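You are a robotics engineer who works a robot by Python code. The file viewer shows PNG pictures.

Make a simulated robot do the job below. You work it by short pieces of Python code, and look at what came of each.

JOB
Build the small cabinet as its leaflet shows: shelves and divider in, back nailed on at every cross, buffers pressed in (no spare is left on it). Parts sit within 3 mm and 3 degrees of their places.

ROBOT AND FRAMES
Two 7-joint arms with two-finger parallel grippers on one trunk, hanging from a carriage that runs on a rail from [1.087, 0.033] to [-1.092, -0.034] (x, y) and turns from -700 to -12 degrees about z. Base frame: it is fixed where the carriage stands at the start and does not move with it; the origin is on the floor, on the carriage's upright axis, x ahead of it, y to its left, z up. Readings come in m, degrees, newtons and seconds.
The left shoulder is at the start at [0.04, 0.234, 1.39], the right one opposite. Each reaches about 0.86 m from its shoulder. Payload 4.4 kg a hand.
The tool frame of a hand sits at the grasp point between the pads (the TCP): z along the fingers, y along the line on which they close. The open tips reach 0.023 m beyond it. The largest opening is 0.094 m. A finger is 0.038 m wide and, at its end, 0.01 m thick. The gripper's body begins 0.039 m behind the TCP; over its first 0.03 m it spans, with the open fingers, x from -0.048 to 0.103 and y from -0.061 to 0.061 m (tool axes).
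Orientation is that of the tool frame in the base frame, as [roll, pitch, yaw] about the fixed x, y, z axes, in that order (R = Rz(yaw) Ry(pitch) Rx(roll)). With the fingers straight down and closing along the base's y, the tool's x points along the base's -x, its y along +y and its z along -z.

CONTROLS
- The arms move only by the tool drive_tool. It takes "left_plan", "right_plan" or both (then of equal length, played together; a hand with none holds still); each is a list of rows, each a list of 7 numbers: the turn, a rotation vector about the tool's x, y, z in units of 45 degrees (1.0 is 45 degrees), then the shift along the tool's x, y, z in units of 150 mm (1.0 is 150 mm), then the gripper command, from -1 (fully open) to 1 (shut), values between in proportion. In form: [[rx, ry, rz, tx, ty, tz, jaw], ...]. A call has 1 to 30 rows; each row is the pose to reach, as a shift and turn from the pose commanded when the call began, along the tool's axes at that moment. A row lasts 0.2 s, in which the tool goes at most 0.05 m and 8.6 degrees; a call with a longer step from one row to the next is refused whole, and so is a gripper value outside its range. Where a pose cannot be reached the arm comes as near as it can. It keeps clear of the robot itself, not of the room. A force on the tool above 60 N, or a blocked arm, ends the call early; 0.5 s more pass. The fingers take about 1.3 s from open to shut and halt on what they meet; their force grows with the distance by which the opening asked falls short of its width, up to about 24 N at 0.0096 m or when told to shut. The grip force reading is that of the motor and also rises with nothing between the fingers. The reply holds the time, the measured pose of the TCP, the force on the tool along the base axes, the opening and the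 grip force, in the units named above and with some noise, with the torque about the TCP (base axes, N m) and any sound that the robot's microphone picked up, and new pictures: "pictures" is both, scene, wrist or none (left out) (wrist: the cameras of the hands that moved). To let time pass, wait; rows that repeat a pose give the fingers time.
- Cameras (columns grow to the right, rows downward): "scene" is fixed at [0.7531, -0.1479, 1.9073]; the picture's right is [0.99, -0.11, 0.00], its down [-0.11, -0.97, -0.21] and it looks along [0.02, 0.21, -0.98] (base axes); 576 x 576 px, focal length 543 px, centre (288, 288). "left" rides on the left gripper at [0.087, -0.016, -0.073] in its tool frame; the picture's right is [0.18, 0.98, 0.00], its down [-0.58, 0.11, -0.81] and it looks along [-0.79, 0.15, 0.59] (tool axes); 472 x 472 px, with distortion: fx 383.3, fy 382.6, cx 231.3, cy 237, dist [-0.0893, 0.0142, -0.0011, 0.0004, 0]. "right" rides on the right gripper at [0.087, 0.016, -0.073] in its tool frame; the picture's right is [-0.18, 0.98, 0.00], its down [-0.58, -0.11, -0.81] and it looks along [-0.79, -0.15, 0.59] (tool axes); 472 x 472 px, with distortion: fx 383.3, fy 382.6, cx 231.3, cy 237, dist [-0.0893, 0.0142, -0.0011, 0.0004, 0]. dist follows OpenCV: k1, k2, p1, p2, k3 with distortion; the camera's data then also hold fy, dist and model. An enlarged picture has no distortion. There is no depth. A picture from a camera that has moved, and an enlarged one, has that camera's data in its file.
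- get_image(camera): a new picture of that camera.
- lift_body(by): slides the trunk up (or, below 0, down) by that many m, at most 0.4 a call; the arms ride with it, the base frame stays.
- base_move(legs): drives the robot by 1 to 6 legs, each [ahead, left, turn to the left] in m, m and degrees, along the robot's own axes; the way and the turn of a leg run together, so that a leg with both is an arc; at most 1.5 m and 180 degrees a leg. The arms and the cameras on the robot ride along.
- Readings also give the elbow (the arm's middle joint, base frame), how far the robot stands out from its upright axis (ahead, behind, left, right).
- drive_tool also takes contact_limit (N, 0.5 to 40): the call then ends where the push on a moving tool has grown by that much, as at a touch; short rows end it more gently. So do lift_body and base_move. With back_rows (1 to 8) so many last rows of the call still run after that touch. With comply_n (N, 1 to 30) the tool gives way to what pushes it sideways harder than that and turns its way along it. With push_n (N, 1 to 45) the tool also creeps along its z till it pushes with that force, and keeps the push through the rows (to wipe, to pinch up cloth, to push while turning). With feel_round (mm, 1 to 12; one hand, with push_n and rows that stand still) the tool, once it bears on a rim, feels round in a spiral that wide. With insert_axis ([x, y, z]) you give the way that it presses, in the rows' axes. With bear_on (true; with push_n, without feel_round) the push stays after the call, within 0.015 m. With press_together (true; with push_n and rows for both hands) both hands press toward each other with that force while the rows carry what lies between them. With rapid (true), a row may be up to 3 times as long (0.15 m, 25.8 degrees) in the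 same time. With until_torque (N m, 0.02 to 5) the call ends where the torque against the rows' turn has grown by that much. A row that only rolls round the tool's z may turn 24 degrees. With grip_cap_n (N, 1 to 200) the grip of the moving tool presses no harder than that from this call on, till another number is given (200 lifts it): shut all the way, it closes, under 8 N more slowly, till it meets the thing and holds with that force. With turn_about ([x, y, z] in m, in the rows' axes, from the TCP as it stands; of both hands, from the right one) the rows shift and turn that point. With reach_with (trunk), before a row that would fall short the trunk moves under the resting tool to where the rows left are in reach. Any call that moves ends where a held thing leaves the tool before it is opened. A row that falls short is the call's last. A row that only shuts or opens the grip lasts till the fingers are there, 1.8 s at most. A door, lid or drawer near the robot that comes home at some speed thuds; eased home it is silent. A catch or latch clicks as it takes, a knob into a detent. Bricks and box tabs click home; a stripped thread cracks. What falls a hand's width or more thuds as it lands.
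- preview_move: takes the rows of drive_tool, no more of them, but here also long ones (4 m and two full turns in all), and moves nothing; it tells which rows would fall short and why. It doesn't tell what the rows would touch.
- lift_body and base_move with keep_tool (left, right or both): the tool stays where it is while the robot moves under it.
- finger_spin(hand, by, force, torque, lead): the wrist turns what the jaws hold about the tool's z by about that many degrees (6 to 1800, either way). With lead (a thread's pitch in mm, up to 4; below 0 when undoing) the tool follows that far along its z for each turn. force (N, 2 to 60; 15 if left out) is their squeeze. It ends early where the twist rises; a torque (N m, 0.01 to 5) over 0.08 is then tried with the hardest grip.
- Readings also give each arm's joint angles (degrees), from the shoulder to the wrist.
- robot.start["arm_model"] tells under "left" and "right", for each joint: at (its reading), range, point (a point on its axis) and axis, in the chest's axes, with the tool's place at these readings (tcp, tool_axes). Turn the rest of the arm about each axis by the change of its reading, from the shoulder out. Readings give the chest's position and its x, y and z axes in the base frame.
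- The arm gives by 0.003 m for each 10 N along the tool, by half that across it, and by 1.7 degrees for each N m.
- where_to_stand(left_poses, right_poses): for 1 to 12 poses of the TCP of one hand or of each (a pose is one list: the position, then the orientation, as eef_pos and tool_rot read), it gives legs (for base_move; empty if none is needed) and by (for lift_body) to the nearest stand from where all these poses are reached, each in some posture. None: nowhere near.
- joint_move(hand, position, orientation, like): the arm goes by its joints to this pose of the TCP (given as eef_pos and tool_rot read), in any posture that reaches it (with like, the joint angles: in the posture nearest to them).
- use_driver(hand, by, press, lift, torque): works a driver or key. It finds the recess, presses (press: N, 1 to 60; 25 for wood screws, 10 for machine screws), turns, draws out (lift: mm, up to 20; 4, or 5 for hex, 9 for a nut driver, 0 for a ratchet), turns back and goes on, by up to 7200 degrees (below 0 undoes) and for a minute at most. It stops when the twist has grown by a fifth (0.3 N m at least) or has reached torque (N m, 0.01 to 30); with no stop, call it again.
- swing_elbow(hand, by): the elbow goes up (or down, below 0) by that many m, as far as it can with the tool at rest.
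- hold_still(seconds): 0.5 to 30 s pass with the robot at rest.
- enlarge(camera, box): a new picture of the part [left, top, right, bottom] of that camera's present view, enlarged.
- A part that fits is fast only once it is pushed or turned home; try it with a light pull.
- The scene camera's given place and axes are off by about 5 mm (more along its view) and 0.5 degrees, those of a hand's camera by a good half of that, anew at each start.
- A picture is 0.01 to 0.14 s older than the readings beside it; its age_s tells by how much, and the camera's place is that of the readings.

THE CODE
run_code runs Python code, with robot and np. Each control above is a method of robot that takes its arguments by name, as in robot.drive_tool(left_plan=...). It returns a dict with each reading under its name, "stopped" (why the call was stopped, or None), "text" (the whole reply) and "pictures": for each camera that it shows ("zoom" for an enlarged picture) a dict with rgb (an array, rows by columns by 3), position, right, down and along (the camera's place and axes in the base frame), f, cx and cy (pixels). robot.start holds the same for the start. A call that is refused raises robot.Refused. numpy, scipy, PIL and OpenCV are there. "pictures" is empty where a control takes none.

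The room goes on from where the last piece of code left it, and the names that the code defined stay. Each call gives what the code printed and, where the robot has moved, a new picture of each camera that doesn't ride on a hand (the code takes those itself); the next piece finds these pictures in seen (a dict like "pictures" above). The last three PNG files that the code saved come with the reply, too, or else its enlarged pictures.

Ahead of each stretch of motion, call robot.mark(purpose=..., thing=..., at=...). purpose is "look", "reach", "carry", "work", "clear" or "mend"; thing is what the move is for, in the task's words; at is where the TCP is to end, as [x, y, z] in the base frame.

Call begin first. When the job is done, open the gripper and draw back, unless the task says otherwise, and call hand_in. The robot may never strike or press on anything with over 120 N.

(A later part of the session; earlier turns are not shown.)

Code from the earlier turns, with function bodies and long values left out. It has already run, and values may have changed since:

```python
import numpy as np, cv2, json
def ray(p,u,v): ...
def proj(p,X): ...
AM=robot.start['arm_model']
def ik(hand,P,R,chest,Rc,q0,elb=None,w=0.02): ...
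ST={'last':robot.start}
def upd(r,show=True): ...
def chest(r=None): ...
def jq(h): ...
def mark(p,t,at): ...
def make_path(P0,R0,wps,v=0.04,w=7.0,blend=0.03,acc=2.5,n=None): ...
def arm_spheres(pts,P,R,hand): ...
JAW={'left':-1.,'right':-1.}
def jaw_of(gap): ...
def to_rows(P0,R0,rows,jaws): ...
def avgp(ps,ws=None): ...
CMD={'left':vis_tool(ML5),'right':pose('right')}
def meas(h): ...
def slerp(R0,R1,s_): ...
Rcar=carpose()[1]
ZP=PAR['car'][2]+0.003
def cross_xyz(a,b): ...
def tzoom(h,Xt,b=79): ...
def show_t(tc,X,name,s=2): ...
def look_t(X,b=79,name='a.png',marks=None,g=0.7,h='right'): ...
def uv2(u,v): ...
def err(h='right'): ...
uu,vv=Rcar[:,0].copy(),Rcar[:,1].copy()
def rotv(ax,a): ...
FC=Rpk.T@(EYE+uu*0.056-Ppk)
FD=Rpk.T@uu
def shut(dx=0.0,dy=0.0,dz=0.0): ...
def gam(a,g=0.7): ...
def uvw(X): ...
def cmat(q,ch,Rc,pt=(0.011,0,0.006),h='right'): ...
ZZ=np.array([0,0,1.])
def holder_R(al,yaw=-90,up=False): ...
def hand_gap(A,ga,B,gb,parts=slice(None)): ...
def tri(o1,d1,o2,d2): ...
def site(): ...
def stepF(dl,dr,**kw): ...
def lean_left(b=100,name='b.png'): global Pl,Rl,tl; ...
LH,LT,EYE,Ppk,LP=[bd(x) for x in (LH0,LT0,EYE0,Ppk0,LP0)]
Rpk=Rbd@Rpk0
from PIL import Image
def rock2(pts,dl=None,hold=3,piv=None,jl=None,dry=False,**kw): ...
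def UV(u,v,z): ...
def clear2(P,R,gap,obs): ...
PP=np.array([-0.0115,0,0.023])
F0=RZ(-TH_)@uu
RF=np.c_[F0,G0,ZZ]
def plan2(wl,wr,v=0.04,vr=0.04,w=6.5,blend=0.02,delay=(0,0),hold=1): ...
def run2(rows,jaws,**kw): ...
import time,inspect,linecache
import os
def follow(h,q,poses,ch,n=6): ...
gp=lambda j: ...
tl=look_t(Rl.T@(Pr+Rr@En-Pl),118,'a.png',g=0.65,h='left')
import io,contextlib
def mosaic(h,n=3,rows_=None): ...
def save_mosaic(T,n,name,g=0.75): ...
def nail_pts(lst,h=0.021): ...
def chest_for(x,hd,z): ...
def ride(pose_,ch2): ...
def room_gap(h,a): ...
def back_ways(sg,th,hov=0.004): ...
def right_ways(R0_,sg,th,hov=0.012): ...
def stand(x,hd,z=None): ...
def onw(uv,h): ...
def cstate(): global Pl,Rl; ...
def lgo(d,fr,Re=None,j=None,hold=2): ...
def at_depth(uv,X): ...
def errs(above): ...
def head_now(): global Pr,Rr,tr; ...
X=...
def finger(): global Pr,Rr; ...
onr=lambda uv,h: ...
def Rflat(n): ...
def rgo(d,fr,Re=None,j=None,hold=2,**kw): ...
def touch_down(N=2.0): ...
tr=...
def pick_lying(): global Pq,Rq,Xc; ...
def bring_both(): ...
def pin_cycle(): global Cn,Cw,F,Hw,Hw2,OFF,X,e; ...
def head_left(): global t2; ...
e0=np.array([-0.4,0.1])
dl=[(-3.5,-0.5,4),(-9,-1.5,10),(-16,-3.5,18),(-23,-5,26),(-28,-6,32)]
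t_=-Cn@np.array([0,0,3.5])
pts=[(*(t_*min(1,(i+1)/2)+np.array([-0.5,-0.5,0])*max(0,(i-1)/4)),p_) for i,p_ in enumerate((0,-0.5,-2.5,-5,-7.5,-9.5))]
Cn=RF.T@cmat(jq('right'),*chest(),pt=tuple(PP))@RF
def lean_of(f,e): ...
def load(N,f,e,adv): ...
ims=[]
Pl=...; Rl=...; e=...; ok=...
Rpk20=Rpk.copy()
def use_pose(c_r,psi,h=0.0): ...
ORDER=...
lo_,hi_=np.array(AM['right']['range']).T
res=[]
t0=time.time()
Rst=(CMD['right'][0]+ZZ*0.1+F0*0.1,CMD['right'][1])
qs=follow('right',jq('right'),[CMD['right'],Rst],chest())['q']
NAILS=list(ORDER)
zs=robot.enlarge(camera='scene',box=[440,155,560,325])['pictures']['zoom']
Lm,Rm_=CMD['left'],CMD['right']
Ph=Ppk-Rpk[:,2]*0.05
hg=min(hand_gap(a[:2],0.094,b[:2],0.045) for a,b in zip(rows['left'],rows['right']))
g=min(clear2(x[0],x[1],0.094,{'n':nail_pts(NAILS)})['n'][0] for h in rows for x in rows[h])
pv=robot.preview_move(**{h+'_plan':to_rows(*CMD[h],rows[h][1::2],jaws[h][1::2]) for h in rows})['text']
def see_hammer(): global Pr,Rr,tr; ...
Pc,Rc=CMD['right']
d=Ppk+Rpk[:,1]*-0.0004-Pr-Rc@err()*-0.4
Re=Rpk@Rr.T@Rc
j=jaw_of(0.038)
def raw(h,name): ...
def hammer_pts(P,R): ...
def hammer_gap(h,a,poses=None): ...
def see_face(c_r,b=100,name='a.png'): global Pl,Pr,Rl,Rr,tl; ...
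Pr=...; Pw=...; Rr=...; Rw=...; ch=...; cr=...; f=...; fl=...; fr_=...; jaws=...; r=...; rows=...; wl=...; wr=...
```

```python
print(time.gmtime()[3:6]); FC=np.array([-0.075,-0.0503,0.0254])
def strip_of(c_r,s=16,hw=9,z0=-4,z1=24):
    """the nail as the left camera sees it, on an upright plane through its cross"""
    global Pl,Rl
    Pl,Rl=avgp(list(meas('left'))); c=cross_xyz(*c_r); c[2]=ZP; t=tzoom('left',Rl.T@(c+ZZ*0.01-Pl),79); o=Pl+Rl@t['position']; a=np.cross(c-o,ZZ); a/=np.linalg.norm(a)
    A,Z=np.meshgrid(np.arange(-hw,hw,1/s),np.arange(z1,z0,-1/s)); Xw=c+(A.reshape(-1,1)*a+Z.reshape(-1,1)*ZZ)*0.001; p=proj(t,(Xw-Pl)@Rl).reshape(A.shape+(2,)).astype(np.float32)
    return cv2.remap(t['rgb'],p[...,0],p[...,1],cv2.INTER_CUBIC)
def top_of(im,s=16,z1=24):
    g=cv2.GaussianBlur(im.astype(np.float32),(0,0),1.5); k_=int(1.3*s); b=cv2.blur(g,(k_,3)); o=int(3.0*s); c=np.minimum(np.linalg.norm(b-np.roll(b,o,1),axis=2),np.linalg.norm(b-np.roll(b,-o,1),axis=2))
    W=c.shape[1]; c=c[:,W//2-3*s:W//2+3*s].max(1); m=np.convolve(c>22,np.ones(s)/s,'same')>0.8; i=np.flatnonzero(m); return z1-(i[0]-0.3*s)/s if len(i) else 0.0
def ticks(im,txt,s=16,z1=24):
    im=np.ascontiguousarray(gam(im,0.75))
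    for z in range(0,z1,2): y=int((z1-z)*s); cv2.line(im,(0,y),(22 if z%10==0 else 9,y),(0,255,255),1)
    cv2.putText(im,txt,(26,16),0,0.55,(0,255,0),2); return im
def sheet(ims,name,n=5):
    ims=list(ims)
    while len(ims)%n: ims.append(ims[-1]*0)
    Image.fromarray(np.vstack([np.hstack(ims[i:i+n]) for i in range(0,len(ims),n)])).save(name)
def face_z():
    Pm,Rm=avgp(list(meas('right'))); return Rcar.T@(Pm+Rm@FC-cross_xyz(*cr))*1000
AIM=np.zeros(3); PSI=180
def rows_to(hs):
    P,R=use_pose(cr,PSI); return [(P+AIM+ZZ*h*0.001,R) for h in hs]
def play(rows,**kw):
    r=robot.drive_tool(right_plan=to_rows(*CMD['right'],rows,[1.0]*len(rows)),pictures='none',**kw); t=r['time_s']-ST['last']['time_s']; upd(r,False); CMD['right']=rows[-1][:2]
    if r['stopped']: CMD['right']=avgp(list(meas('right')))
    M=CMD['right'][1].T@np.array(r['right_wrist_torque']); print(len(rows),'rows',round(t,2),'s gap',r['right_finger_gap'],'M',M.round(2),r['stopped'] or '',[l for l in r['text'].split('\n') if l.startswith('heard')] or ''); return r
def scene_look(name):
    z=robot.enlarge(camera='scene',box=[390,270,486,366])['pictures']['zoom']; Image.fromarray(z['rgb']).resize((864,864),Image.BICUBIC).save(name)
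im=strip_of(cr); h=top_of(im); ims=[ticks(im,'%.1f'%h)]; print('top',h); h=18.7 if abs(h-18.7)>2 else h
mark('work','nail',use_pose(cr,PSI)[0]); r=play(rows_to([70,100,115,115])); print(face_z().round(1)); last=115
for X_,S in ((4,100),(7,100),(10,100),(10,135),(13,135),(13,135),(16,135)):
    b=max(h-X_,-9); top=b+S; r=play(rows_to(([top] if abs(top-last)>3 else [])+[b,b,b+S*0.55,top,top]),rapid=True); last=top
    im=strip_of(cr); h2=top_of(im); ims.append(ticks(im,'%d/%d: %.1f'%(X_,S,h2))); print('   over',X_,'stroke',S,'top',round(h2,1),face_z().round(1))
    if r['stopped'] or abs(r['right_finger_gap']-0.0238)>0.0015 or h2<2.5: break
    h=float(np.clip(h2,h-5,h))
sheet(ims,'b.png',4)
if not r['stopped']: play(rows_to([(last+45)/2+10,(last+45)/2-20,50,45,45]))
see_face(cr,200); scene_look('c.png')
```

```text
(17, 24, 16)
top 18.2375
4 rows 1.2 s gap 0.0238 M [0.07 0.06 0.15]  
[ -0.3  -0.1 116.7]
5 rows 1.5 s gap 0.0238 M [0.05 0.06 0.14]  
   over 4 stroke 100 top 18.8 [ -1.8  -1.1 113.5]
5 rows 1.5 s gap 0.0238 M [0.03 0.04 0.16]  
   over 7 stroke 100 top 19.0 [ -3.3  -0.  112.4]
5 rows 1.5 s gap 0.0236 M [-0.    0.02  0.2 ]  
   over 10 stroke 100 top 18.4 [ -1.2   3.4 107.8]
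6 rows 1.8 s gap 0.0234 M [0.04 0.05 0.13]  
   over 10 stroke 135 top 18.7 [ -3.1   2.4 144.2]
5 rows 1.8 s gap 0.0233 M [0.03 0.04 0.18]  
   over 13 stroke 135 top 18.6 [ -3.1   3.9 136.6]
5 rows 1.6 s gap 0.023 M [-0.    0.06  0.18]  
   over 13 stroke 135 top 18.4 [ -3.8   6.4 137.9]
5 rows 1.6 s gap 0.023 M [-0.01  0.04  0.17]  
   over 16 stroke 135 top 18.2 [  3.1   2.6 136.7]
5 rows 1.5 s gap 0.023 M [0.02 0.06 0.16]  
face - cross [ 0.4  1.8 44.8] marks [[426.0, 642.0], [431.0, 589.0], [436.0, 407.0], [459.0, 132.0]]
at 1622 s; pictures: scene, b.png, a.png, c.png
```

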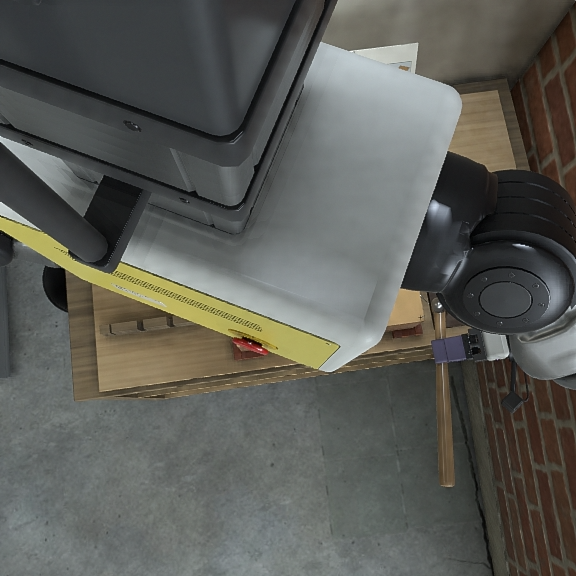

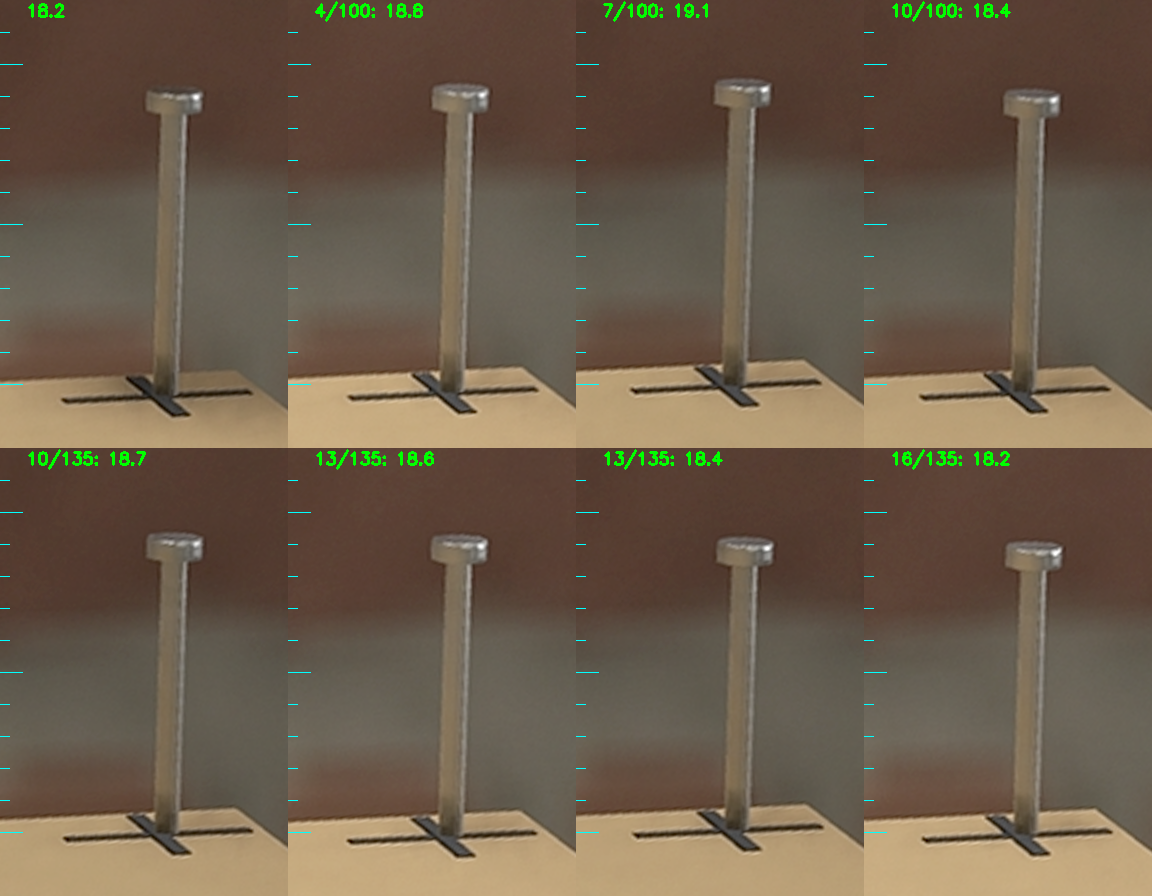

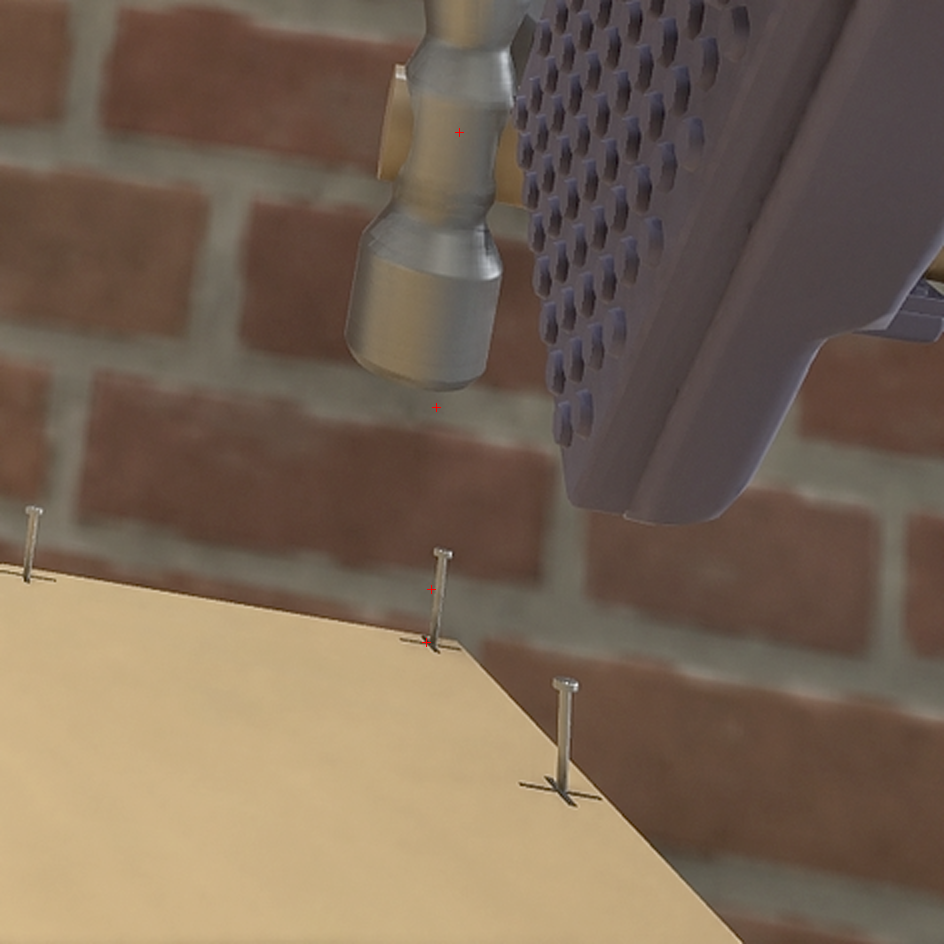

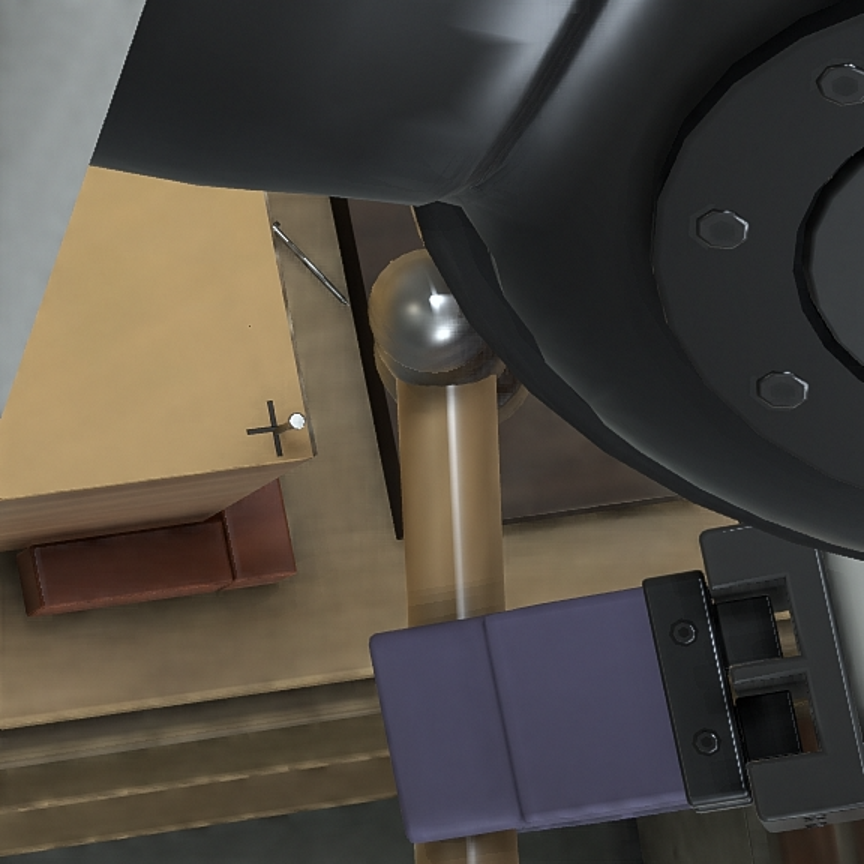

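```python
print(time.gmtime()[3:6]); Pr,Rr=avgp(list(meas('right')))
zs=dict(robot.enlarge(camera='scene',box=[390,270,486,366])['pictures']['zoom']); sc=zs['rgb'].shape[1]/864.
def sray(uv): return ray(zs,uv[0]*sc,uv[1]*sc)
o,d=sray((269,429)); SOFF=cross_xyz(*cr)-(o+d*(ZP-o[2])/d[2]); SOFF[2]=0; print('scene offset',(SOFF*1000).round(1))
def s_tool(uv,y):
    o,d=sray(uv); o=Rr.T@(o+SOFF-Pr); d=Rr.T@d; return o+d*(y-o[1])/d[1]
pts_=[s_tool((447,390),0),s_tool((455.5,610),0),s_tool((466,850),0),s_tool((432,310),0.039),s_tool((455,352),-0.05),s_tool((371,637),0.0215),s_tool((410,838),0.0215)]; print((np.array(pts_)*1000).round(1))
corr=np.array([0,0,0.0225])-(pts_[5]+pts_[6])/2; corr[1]=0; print('finger check',(corr*1000).round(1))
o,d=ray(tl,*uv2(943-417,943-374)); o=Rr.T@(Pl+Rl@o-Pr); d=Rr.T@Rl@d; o2,d2=sray((455,352)); Ft=tri(o,d,Rr.T@(o2+SOFF-Pr),Rr.T@d2); print('face by two cameras',(Ft*1000).round(1))
FC=np.array([Ft[0],np.clip(Ft[1],-0.055,-0.051),(pts_[3][2]+pts_[4][2])/2+0.5*corr[2]]); FD=np.array([0,-1.,0]); print('FC',(FC*1000).round(1))
def use_pose(c_r,psi,h=0.0,tilt=(0,0)):
    z=-uu; y=ZZ; R=rotv(ZZ,psi-180)@np.c_[np.cross(y,z),y,z]@rotv([1,0,0],tilt[0])@rotv([0,0,1],tilt[1]); return cross_xyz(*c_r)+ZZ*h-R@FC,R
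def base_of(im,s=16,z1=24):
    a=im.astype(int); m=(a.max(2)<75)&(a[...,0]<a[...,2]*1.25+6); m[:int((z1-3.5)*s)]=False; yy,xx=np.nonzero(m)
    return (z1-yy.mean()/s,(xx.mean()-im.shape[1]/2)/s) if len(yy)>60 else (0.0,0.0)
def height(c_r,txt=''):
    im=strip_of(c_r); t=top_of(im); b,_=base_of(im); h=t-np.clip(b,-1.5,1.5); ims.append(ticks(im,'%s %.1f'%(txt,h))); return h
ch=chest(); a=follow('right',jq('right'),[CMD['right'],use_pose(cr,180,0.05),use_pose(cr,180,0.12),use_pose(cr,180,-0.08)],ch); print(a['err'],a['mg'],a['q'].round(0),room_gap('right',a)); ims=[]
if a['err']<0.002:
    mark('work','nail',use_pose(cr,180)[0]); r=play(make_path(*CMD['right'],[use_pose(cr,180,0.03)],0.03,6,0.01)+[use_pose(cr,180,0.03)]*2); see_face(cr,160,'a0.png'); scene_look('c0.png'); h=height(cr); h0=h; S=148
    D=24; last=30
    for i in range(14):
        b=h-D; top=b+S; pre=[(last+top)/2,top,top] if i==0 else [top]
        r=play(rows_to(pre+[b,top,top]),rapid=True); last=top; h2=height(cr,str(D)); adv=h-h2; print('   deeper',D,'height',round(h2,1),face_z().round(1))
        if r['stopped'] or abs(r['right_finger_gap']-0.023)>0.0012 or h2<3: break
        h=float(np.clip(h2,h-5,h)); D+=0 if adv>1.0 else 3 if adv>0.45 else 6
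        if D>66: break
    sheet(ims,'b.png',5)
    if not r['stopped']: play(rows_to([last*0.6+12,last*0.25+22,32,30,30]))
see_face(cr,160); scene_look('c.png')
```

```text
(17, 28, 11)
scene offset [ 3.  -1.3  0. ]
[[-63.9   0.   -1.5]
 [-22.5   0.    4.7]
 [ 22.    0.   11.2]
 [-74.3  39.   -3.8]
 [-77.1 -50.   -1.5]
 [-18.5  21.5  19.3]
 [ 19.   21.5  19.1]]
finger check [-0.3  0.   3.3]
face by two cameras [-75.5 -55.   -0.6]
FC [-75.5 -55.   -1. ]
1.3701242600254888e-06 11.17179452150441 [  -8.   34.  -42.   41.  114. -104.  -73.] 0.031565501301974365
8 rows 1.7 s gap 0.023 M [ 0.04 -0.01  0.15]  
face - cross [ 0.9 -0.6 30.8] marks [[423.0, 618.0], [428.0, 552.0], [441.0, 417.0], [470.0, 69.0]]
6 rows 2.2 s gap 0.023 M [0.01 0.01 0.18]  
   deeper 24 height 16.6 [  7.    3.6 135.5]
4 rows 1.7 s gap 0.0231 M [ 0.05 -0.02  0.18]  
   deeper 30 height 15.6 [  1.5   2.7 136.8]
4 rows 1.8 s gap 0.0233 M [-0.02  0.02  0.19]  
   deeper 33 height 15.4 [  6.4  -7.5 132.9]
4 rows 1.9 s gap 0.0234 M [ 0.01 -0.02  0.18]  
   deeper 39 height 15.2 [ -1.1   1.3 124.6]
4 rows 1.8 s gap 0.0238 M [ 0.01 -0.02  0.22]  
   deeper 45 height 14.7 [  1.8  -4.4 118.3]
4 rows 1.9 s gap 0.0239 M [-0.03 -0.02  0.17]  
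   deeper 48 height 15.1 [  3.2   0.1 117. ]
4 rows 2.0 s gap 0.0238 M [0.   0.01 0.19]  
   deeper 54 height 15.0 [  0.4   1.7 117.7]
4 rows 1.9 s gap 0.0238 M [-0.05 -0.01  0.16]  
   deeper 60 height 14.5 [  2.7  -3.  102. ]
4 rows 2.0 s gap 0.0238 M [-0.05 -0.05  0.23]  
   deeper 66 height 15.0 [11.1  2.3 94.2]
5 rows 1.1 s gap 0.0238 M [-0.03 -0.01  0.17]  
face - cross [ 2.   0.3 28.7] marks [[428.0, 611.0], [433.0, 545.0], [438.0, 421.0], [465.0, 74.0]]
at 1642 s; pictures: scene, b.png, a.png, c.png
```

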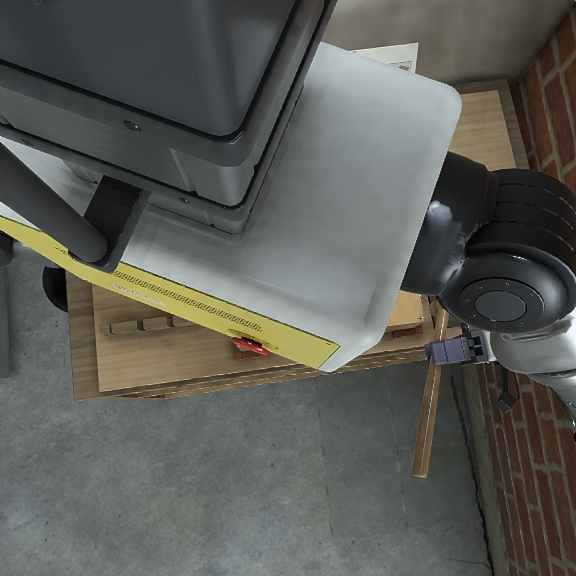

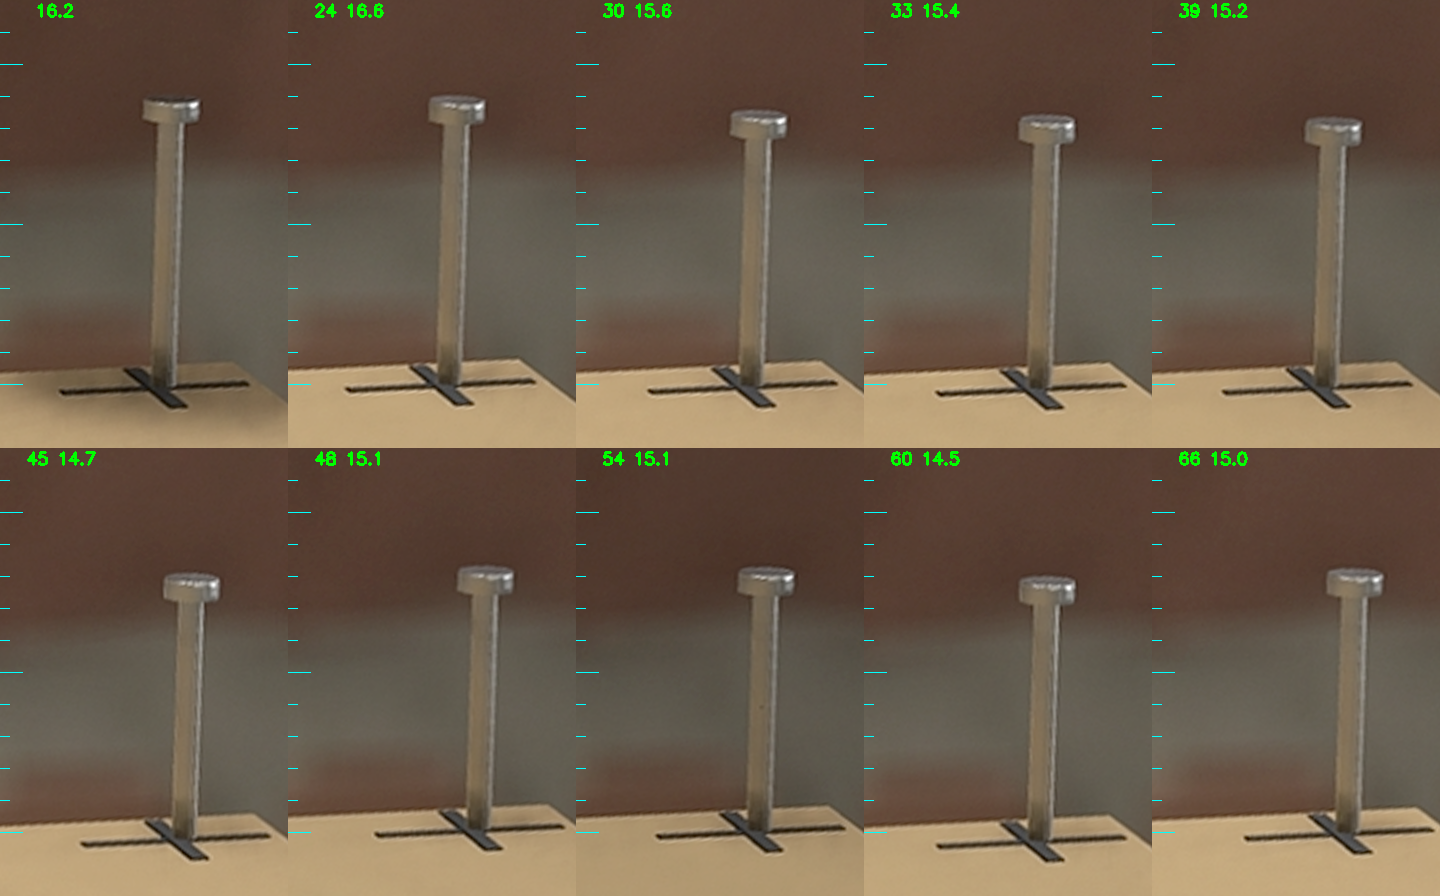

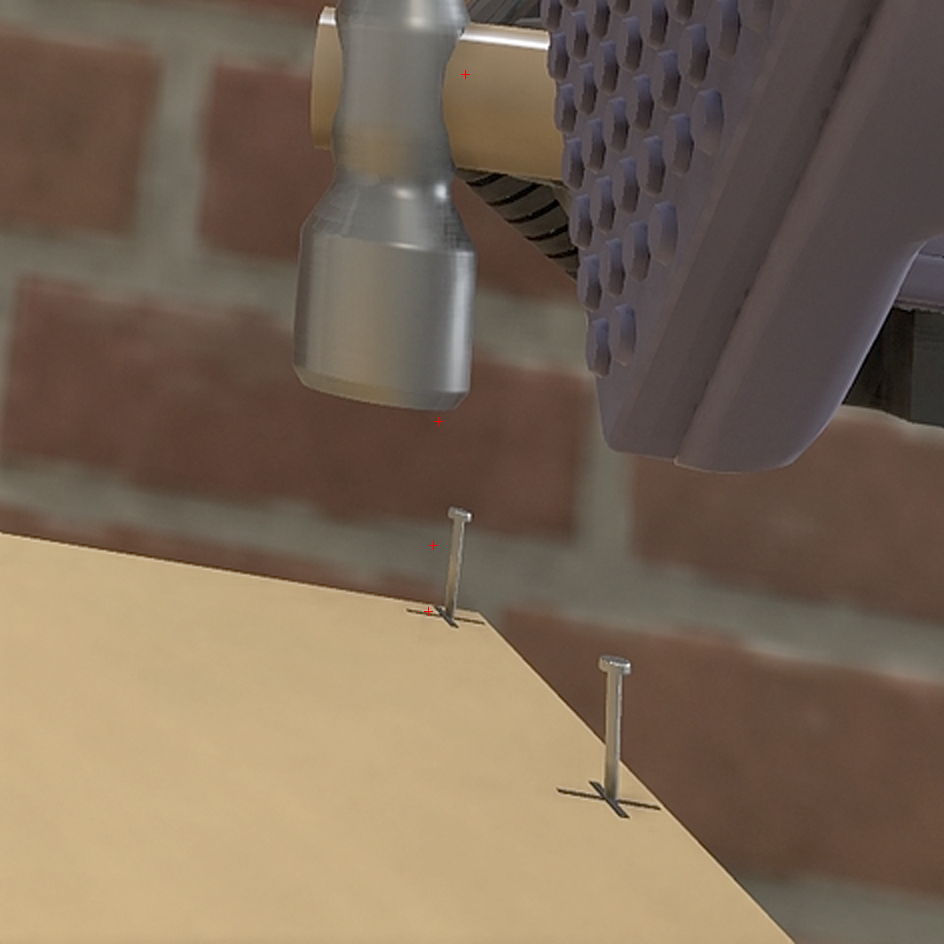

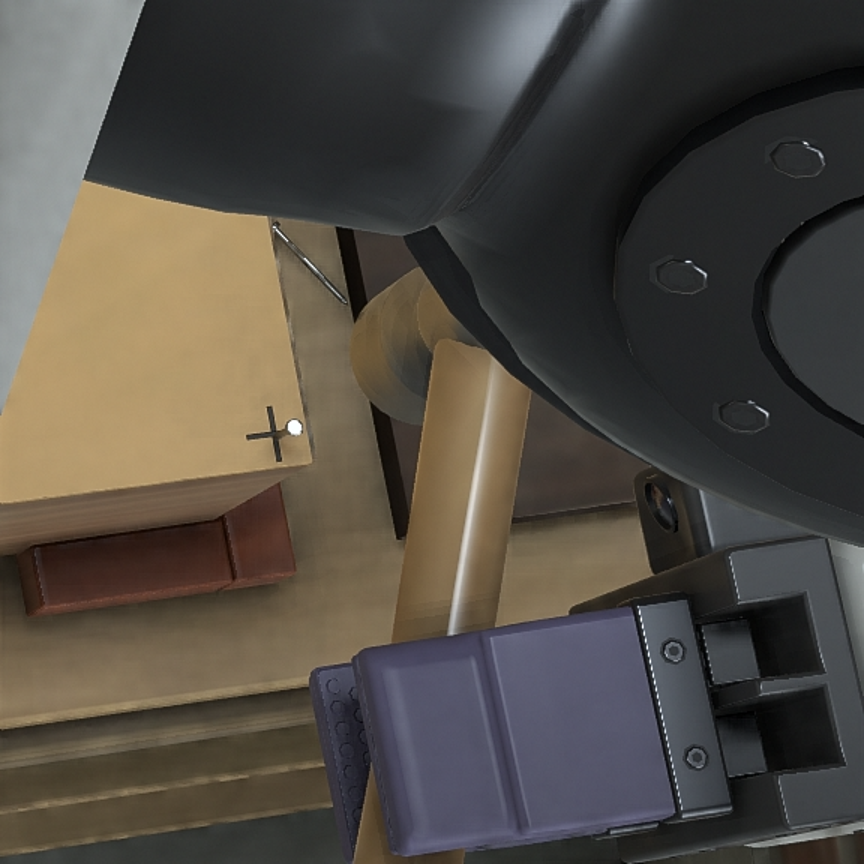

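View /workdir/runs/start0/a0.png

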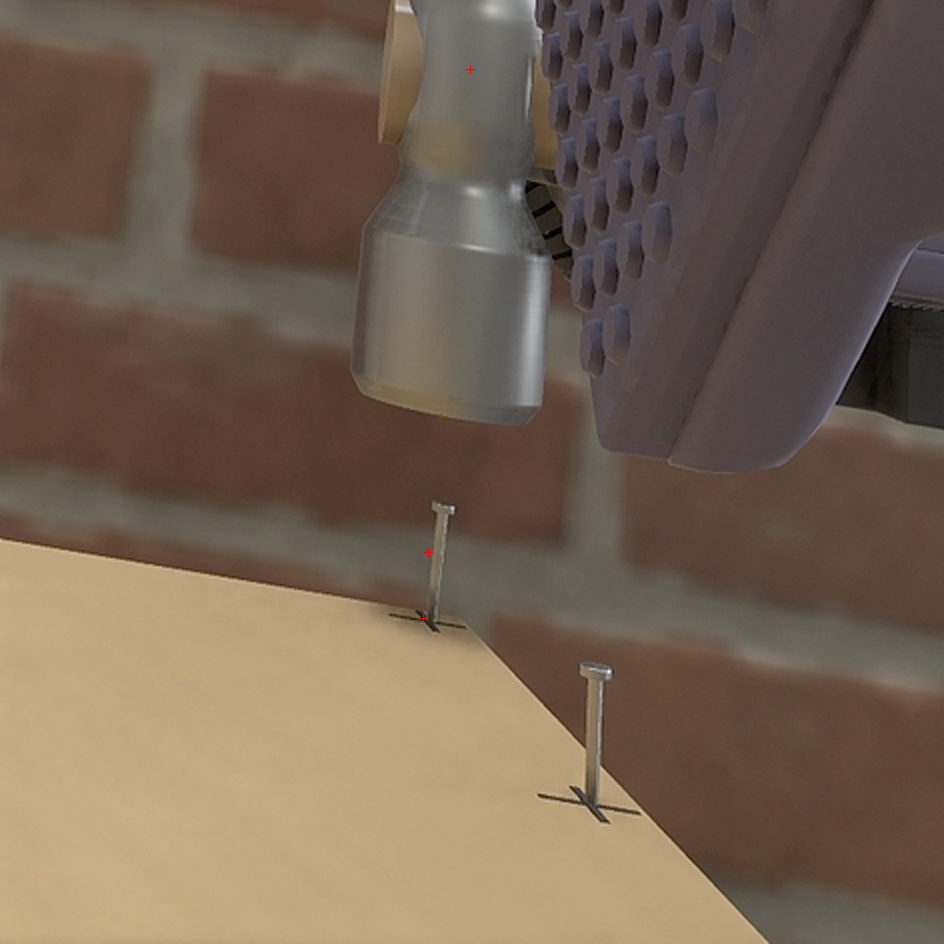

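View /workdir/runs/start0/c0.png

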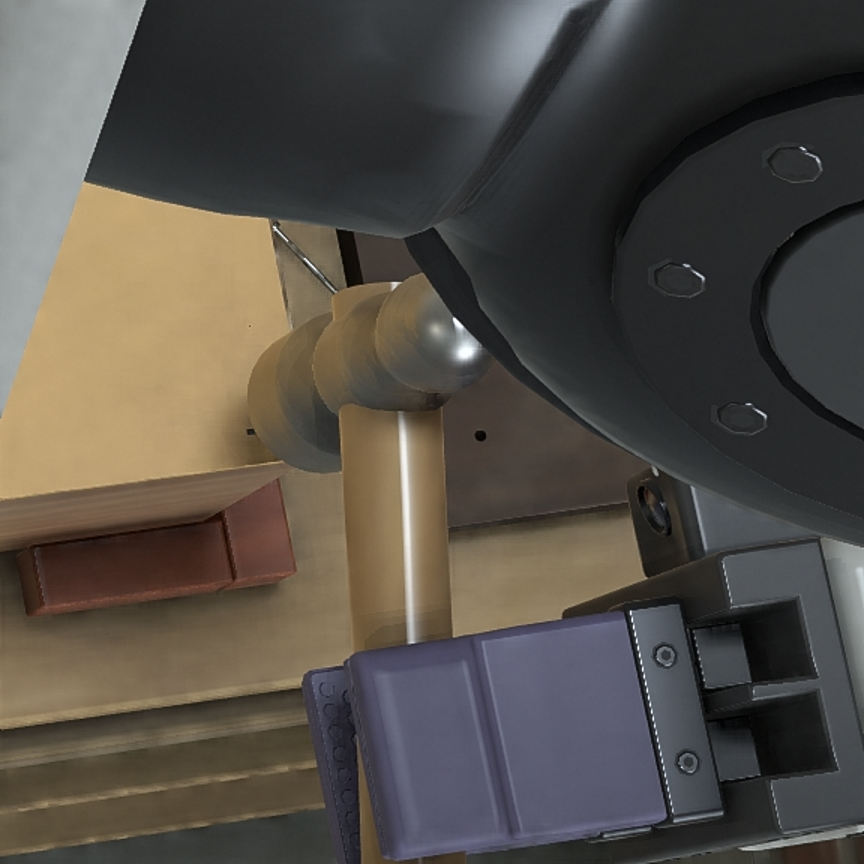

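```python
print(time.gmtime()[3:6]); Pr,Rr=avgp(list(meas('right'))); zs=dict(robot.enlarge(camera='scene',box=[390,270,486,366])['pictures']['zoom'])
h1,h2=s_tool((479.5,400),0),s_tool((445,630),0); hd_=(h1-h2)/np.linalg.norm(h1-h2)
def lray(uv): o,d=ray(tl,*uv2(943-uv[0],943-uv[1])); return Rr.T@(Pl+Rl@o-Pr),Rr.T@Rl@d
o2,d2=sray((420,352)); Ft=tri(*lray((381,392)),Rr.T@(o2+SOFF-Pr),Rr.T@d2); print('handle',(h1*1000).round(1),(h2*1000).round(1),hd_.round(3),'face',(Ft*1000).round(1))
EY=np.array([Ft[0],0,Ft[2]+0.001]); HB=np.c_[hd_,np.cross([0,-1.,0],hd_),[0,-1.,0]]   # hammer frame in the right tool: x toward the head, z toward the face
EL=np.array([-0.009,0,0.011]); FL=EL+[0,0,0.054]
def left_on(Pr_,Rr_,back=0.0): R=Rr_@HB; return Pr_+Rr_@EY-R@EL-R[:,2]*back,R
ch=chest(); Lm,Rm_=CMD['left'],CMD['right']; R1=(Rm_[0]+ZZ*0.03,Rm_[1]); res=[]; t0=time.time(); ll,lh=np.array(AM['left']['range']).T
for u0 in (-90,-30,30,90):
  for v0 in (-40,30):
    for psi in (165,180,200):
      for tl_ in (0,-20):
        Rr_=use_pose(cr,psi,0,(-tl_,0))[1]; Rr_=Rr_ if (Rr_@HB)[0,2]>=-0.01 else use_pose(cr,psi,0,(tl_,0))[1]
        Pr_=UV(u0,v0,885+(45 if tl_==0 else 75)+54)-Rr_@EY; b=follow('right',jq('right'),[Rm_,R1,(Pr_,Rr_),(Pr_-Rr_[:,2]*0.06,Rr_)],ch)
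        if b['err']>0.002 or b['mg']<8 or room_gap('right',b)<0.02: continue
        Lh=left_on(Pr_,Rr_,0.075); a=follow('left',jq('left'),[Lm,(Lm[0]*0.5+Lh[0]*0.5-uu*0.05+ZZ*0.05,slerp(Lm[1],Lh[1],0.5)),Lh,left_on(Pr_,Rr_,-0.01)],ch)
        if a['err']>0.002 or a['Q'][:,1].min()<-5 or room_gap('left',a)<0.02: continue
        res.append((min(a['mg'],b['mg'],15)-0.01*(a['tr']+b['tr'])-0.05*abs(tl_),u0,v0,psi,tl_,round(a['mg']),round(b['mg']),a['q'].round(0),b['q'].round(0),Pr_,Rr_))
res.sort(key=lambda r:-r[0]); print(len(res),round(time.time()-t0))
for r_ in res[:4]: print(r_[1:9])
def ham_now(P,R): Rh=R@HB; E=P+R@EY; return np.array([E-Rh[:,0]*x for x in np.linspace(0,0.29,16)]+[E+Rh[:,2]*s for s in (-0.039,-0.02,0.025,0.042)])
def see_ball():
    global Pl,Rl,Pr,Rr,tl
    Pl,Rl=avgp(list(meas('left'))); Pr,Rr=avgp(list(meas('right'))); E=Pr+Rr@EY; Rh=Rr@HB; mk=[Rl.T@(x-Pl) for x in (E-Rh[:,2]*0.039,E,E+Rh[:,2]*0.054,E-Rh[:,0]*0.06)]
    tl=look_t(mk[1],236,'a.png',g=0.7,marks=mk,h='left'); print('ball, eye, face, handle marks',(proj(tl,mk)*2+.5).round(0).tolist(),(np.array(mk[:2])*1000).round(1).tolist()); raw('right','b.png')
for r_ in res[:5]:
    Pr2,Rr2=r_[-2:]; Lh=left_on(Pr2,Rr2,0.075)
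    wl=[(Lm[0]*0.6+Lh[0]*0.4-uu*0.06+ZZ*0.05,slerp(Lm[1],Lh[1],0.4),jaw_of(0.056)),(Lh[0]-uu*0.02+ZZ*0.01,slerp(Lm[1],Lh[1],0.95)),Lh]; wr=[R1,(Pr2,Rr2)]
    with contextlib.redirect_stdout(io.StringIO()): rows,jaws=plan2(wl,wr,v=0.03,vr=0.022,w=7,hold=2,delay=(0,5))
    hg=min(hand_gap(a[:2],gp(ja),b[:2],0.024) for a,b,ja in zip(rows['left'],rows['right'],jaws['left']))
    hm=min(clear2(a[0],a[1],gp(ja),{'h':ham_now(*b[:2])})['h'][0]-12 for a,b,ja in zip(rows['left'],rows['right'],jaws['left']))
    g=min(clear2(x[0],x[1],0.06,{'n':nail_pts(NAILS)})['n'][0] for h in rows for x in rows[h]); g2=hand_gap(left_on(Pr2,Rr2),0.056,(Pr2,Rr2),0.024)
    pv=robot.preview_move(**{h+'_plan':to_rows(*CMD[h],rows[h][1::2],jaws[h][1::2]) for h in rows})['text']; print(r_[1:5],round(hg,3),hm,g,round(g2,4),pv[:100])
    if hg>0.012 and hm>12 and g>12 and pv.startswith('every'): mark('mend','hammer',Lh[0]); run2(rows,jaws); see_ball(); break
def pestle(c_r,az,h=0.0): R=holder_R(0,-90+az); return cross_xyz(*c_r)+ZZ*h-R@FL,R
res=[]; q0=np.array([-18,28,-71,114,-20,-70,16.])
for x in (0.56,0.64,0.7081,0.78,0.86):
  for hd in (20,35,48,62.7):
    c2=chest_for(x,hd,1.49); out=[]; qs=ik('left',*pestle((0,0),0,0.04),*c2,q0)[0]
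    for c_r in ORDER:
        a=follow('left',qs,[pestle((0,0),0,0.04),pestle(c_r,0,0.04),pestle(c_r,0,-0.035)],c2); Q=a['Q'][-3:]
        ok=a['err']<0.002 and np.minimum(Q-ll,lh-Q).min()>6 and Q[:,1].min()>-2 and room_gap('left',a)>0.02
        out.append(round(float(cmat(a['q'],*c2,pt=tuple(FL),h='left')[2,2]),2) if ok else 0)
    res.append((sum(o>0 for o in out),x,hd,out))
for r_ in sorted(res,key=lambda r:-r[0])[:9]+[r for r in res if r[1:3]==(0.7081,62.7)]: print(r_)
```

```text
(17, 32, 45)
handle [-65.2   0.  -18.4] [-22.2   0.   -2.9] [-0.941  0.    -0.339] face [-81.3 -54.3 -24.5]
23 2
(90, -40, 180, -20, 10, 21, array([  29.,   -4., -103.,  101.,   14.,  -83.,  -62.]), array([-27.,  59., -31., 110., 110., -68., -31.]))
(90, -40, 200, -20, 10, 21, array([ 19.,  -4., -97., 100.,   3., -90., -51.]), array([-13.,  56., -38., 107., 103., -88., -30.]))
(90, -40, 165, -20, 10, 21, array([  36.,   -5., -108.,  101.,   23.,  -76.,  -70.]), array([-38.,  58., -27., 113., 116., -54., -33.]))
(90, 30, 200, -20, 9, 21, array([ 27.,   2., -95., 103.,  10., -87., -52.]), array([ -3.,  49., -40., 102., 103., -92., -24.]))
(90, -40, 180, -20) 0.029 23.799999999999997 28.0 0.0078 every row is in reach
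None [0.2, -0.3, -0.2] [-0.1, -0.2, -4.5] 0.0566 0.0239 []
ball, eye, face, handle marks [[468.0, 558.0], [474.0, 349.0], [479.0, 137.0], [404.0, 705.0]] [[-9.3, -1.8, 45.3], [-9.5, -1.7, 84.3]]
(13, 0.86, 48, [0, 0.4, 0.39, 0.39, 0.38, 0.37, 0.36, 0.37, 0.35, 0.33, 0.32, 0.33, 0.34, 0.36])
(12, 0.86, 35, [0, 0.39, 0.38, 0.38, 0.38, 0.37, 0.36, 0.36, 0.34, 0.33, 0, 0.33, 0.34, 0.36])
(12, 0.86, 62.7, [0, 0, 0.4, 0.4, 0.39, 0.37, 0.35, 0.38, 0.36, 0.34, 0.33, 0.33, 0.33, 0.35])
(11, 0.78, 35, [0, 0, 0.4, 0.4, 0, 0.38, 0.37, 0.38, 0.35, 0.34, 0.33, 0.33, 0.34, 0.36])
(10, 0.7081, 20, [0, 0, 0.41, 0.41, 0, 0, 0.37, 0.38, 0.36, 0.34, 0.33, 0.34, 0.35, 0.36])
(10, 0.78, 20, [0, 0.4, 0.39, 0.39, 0, 0.37, 0.36, 0.36, 0.34, 0, 0, 0.33, 0.35, 0.36])
(10, 0.78, 48, [0, 0, 0, 0.42, 0, 0.38, 0.37, 0.39, 0.36, 0.35, 0.33, 0.33, 0.34, 0.36])
(10, 0.86, 20, [0, 0.38, 0.37, 0.36, 0.38, 0.36, 0.36, 0.35, 0, 0, 0, 0.34, 0.35, 0.37])
(9, 0.64, 20, [0, 0, 0, 0.44, 0, 0, 0.38, 0.41, 0.38, 0.35, 0.34, 0.34, 0.35, 0.37])
(7, 0.7081, 62.7, [0, 0, 0, 0, 0, 0, 0.38, 0, 0.4, 0.37, 0.35, 0.35, 0.35, 0.36])
at 1647 s; pictures: scene, a.png, b.png
```

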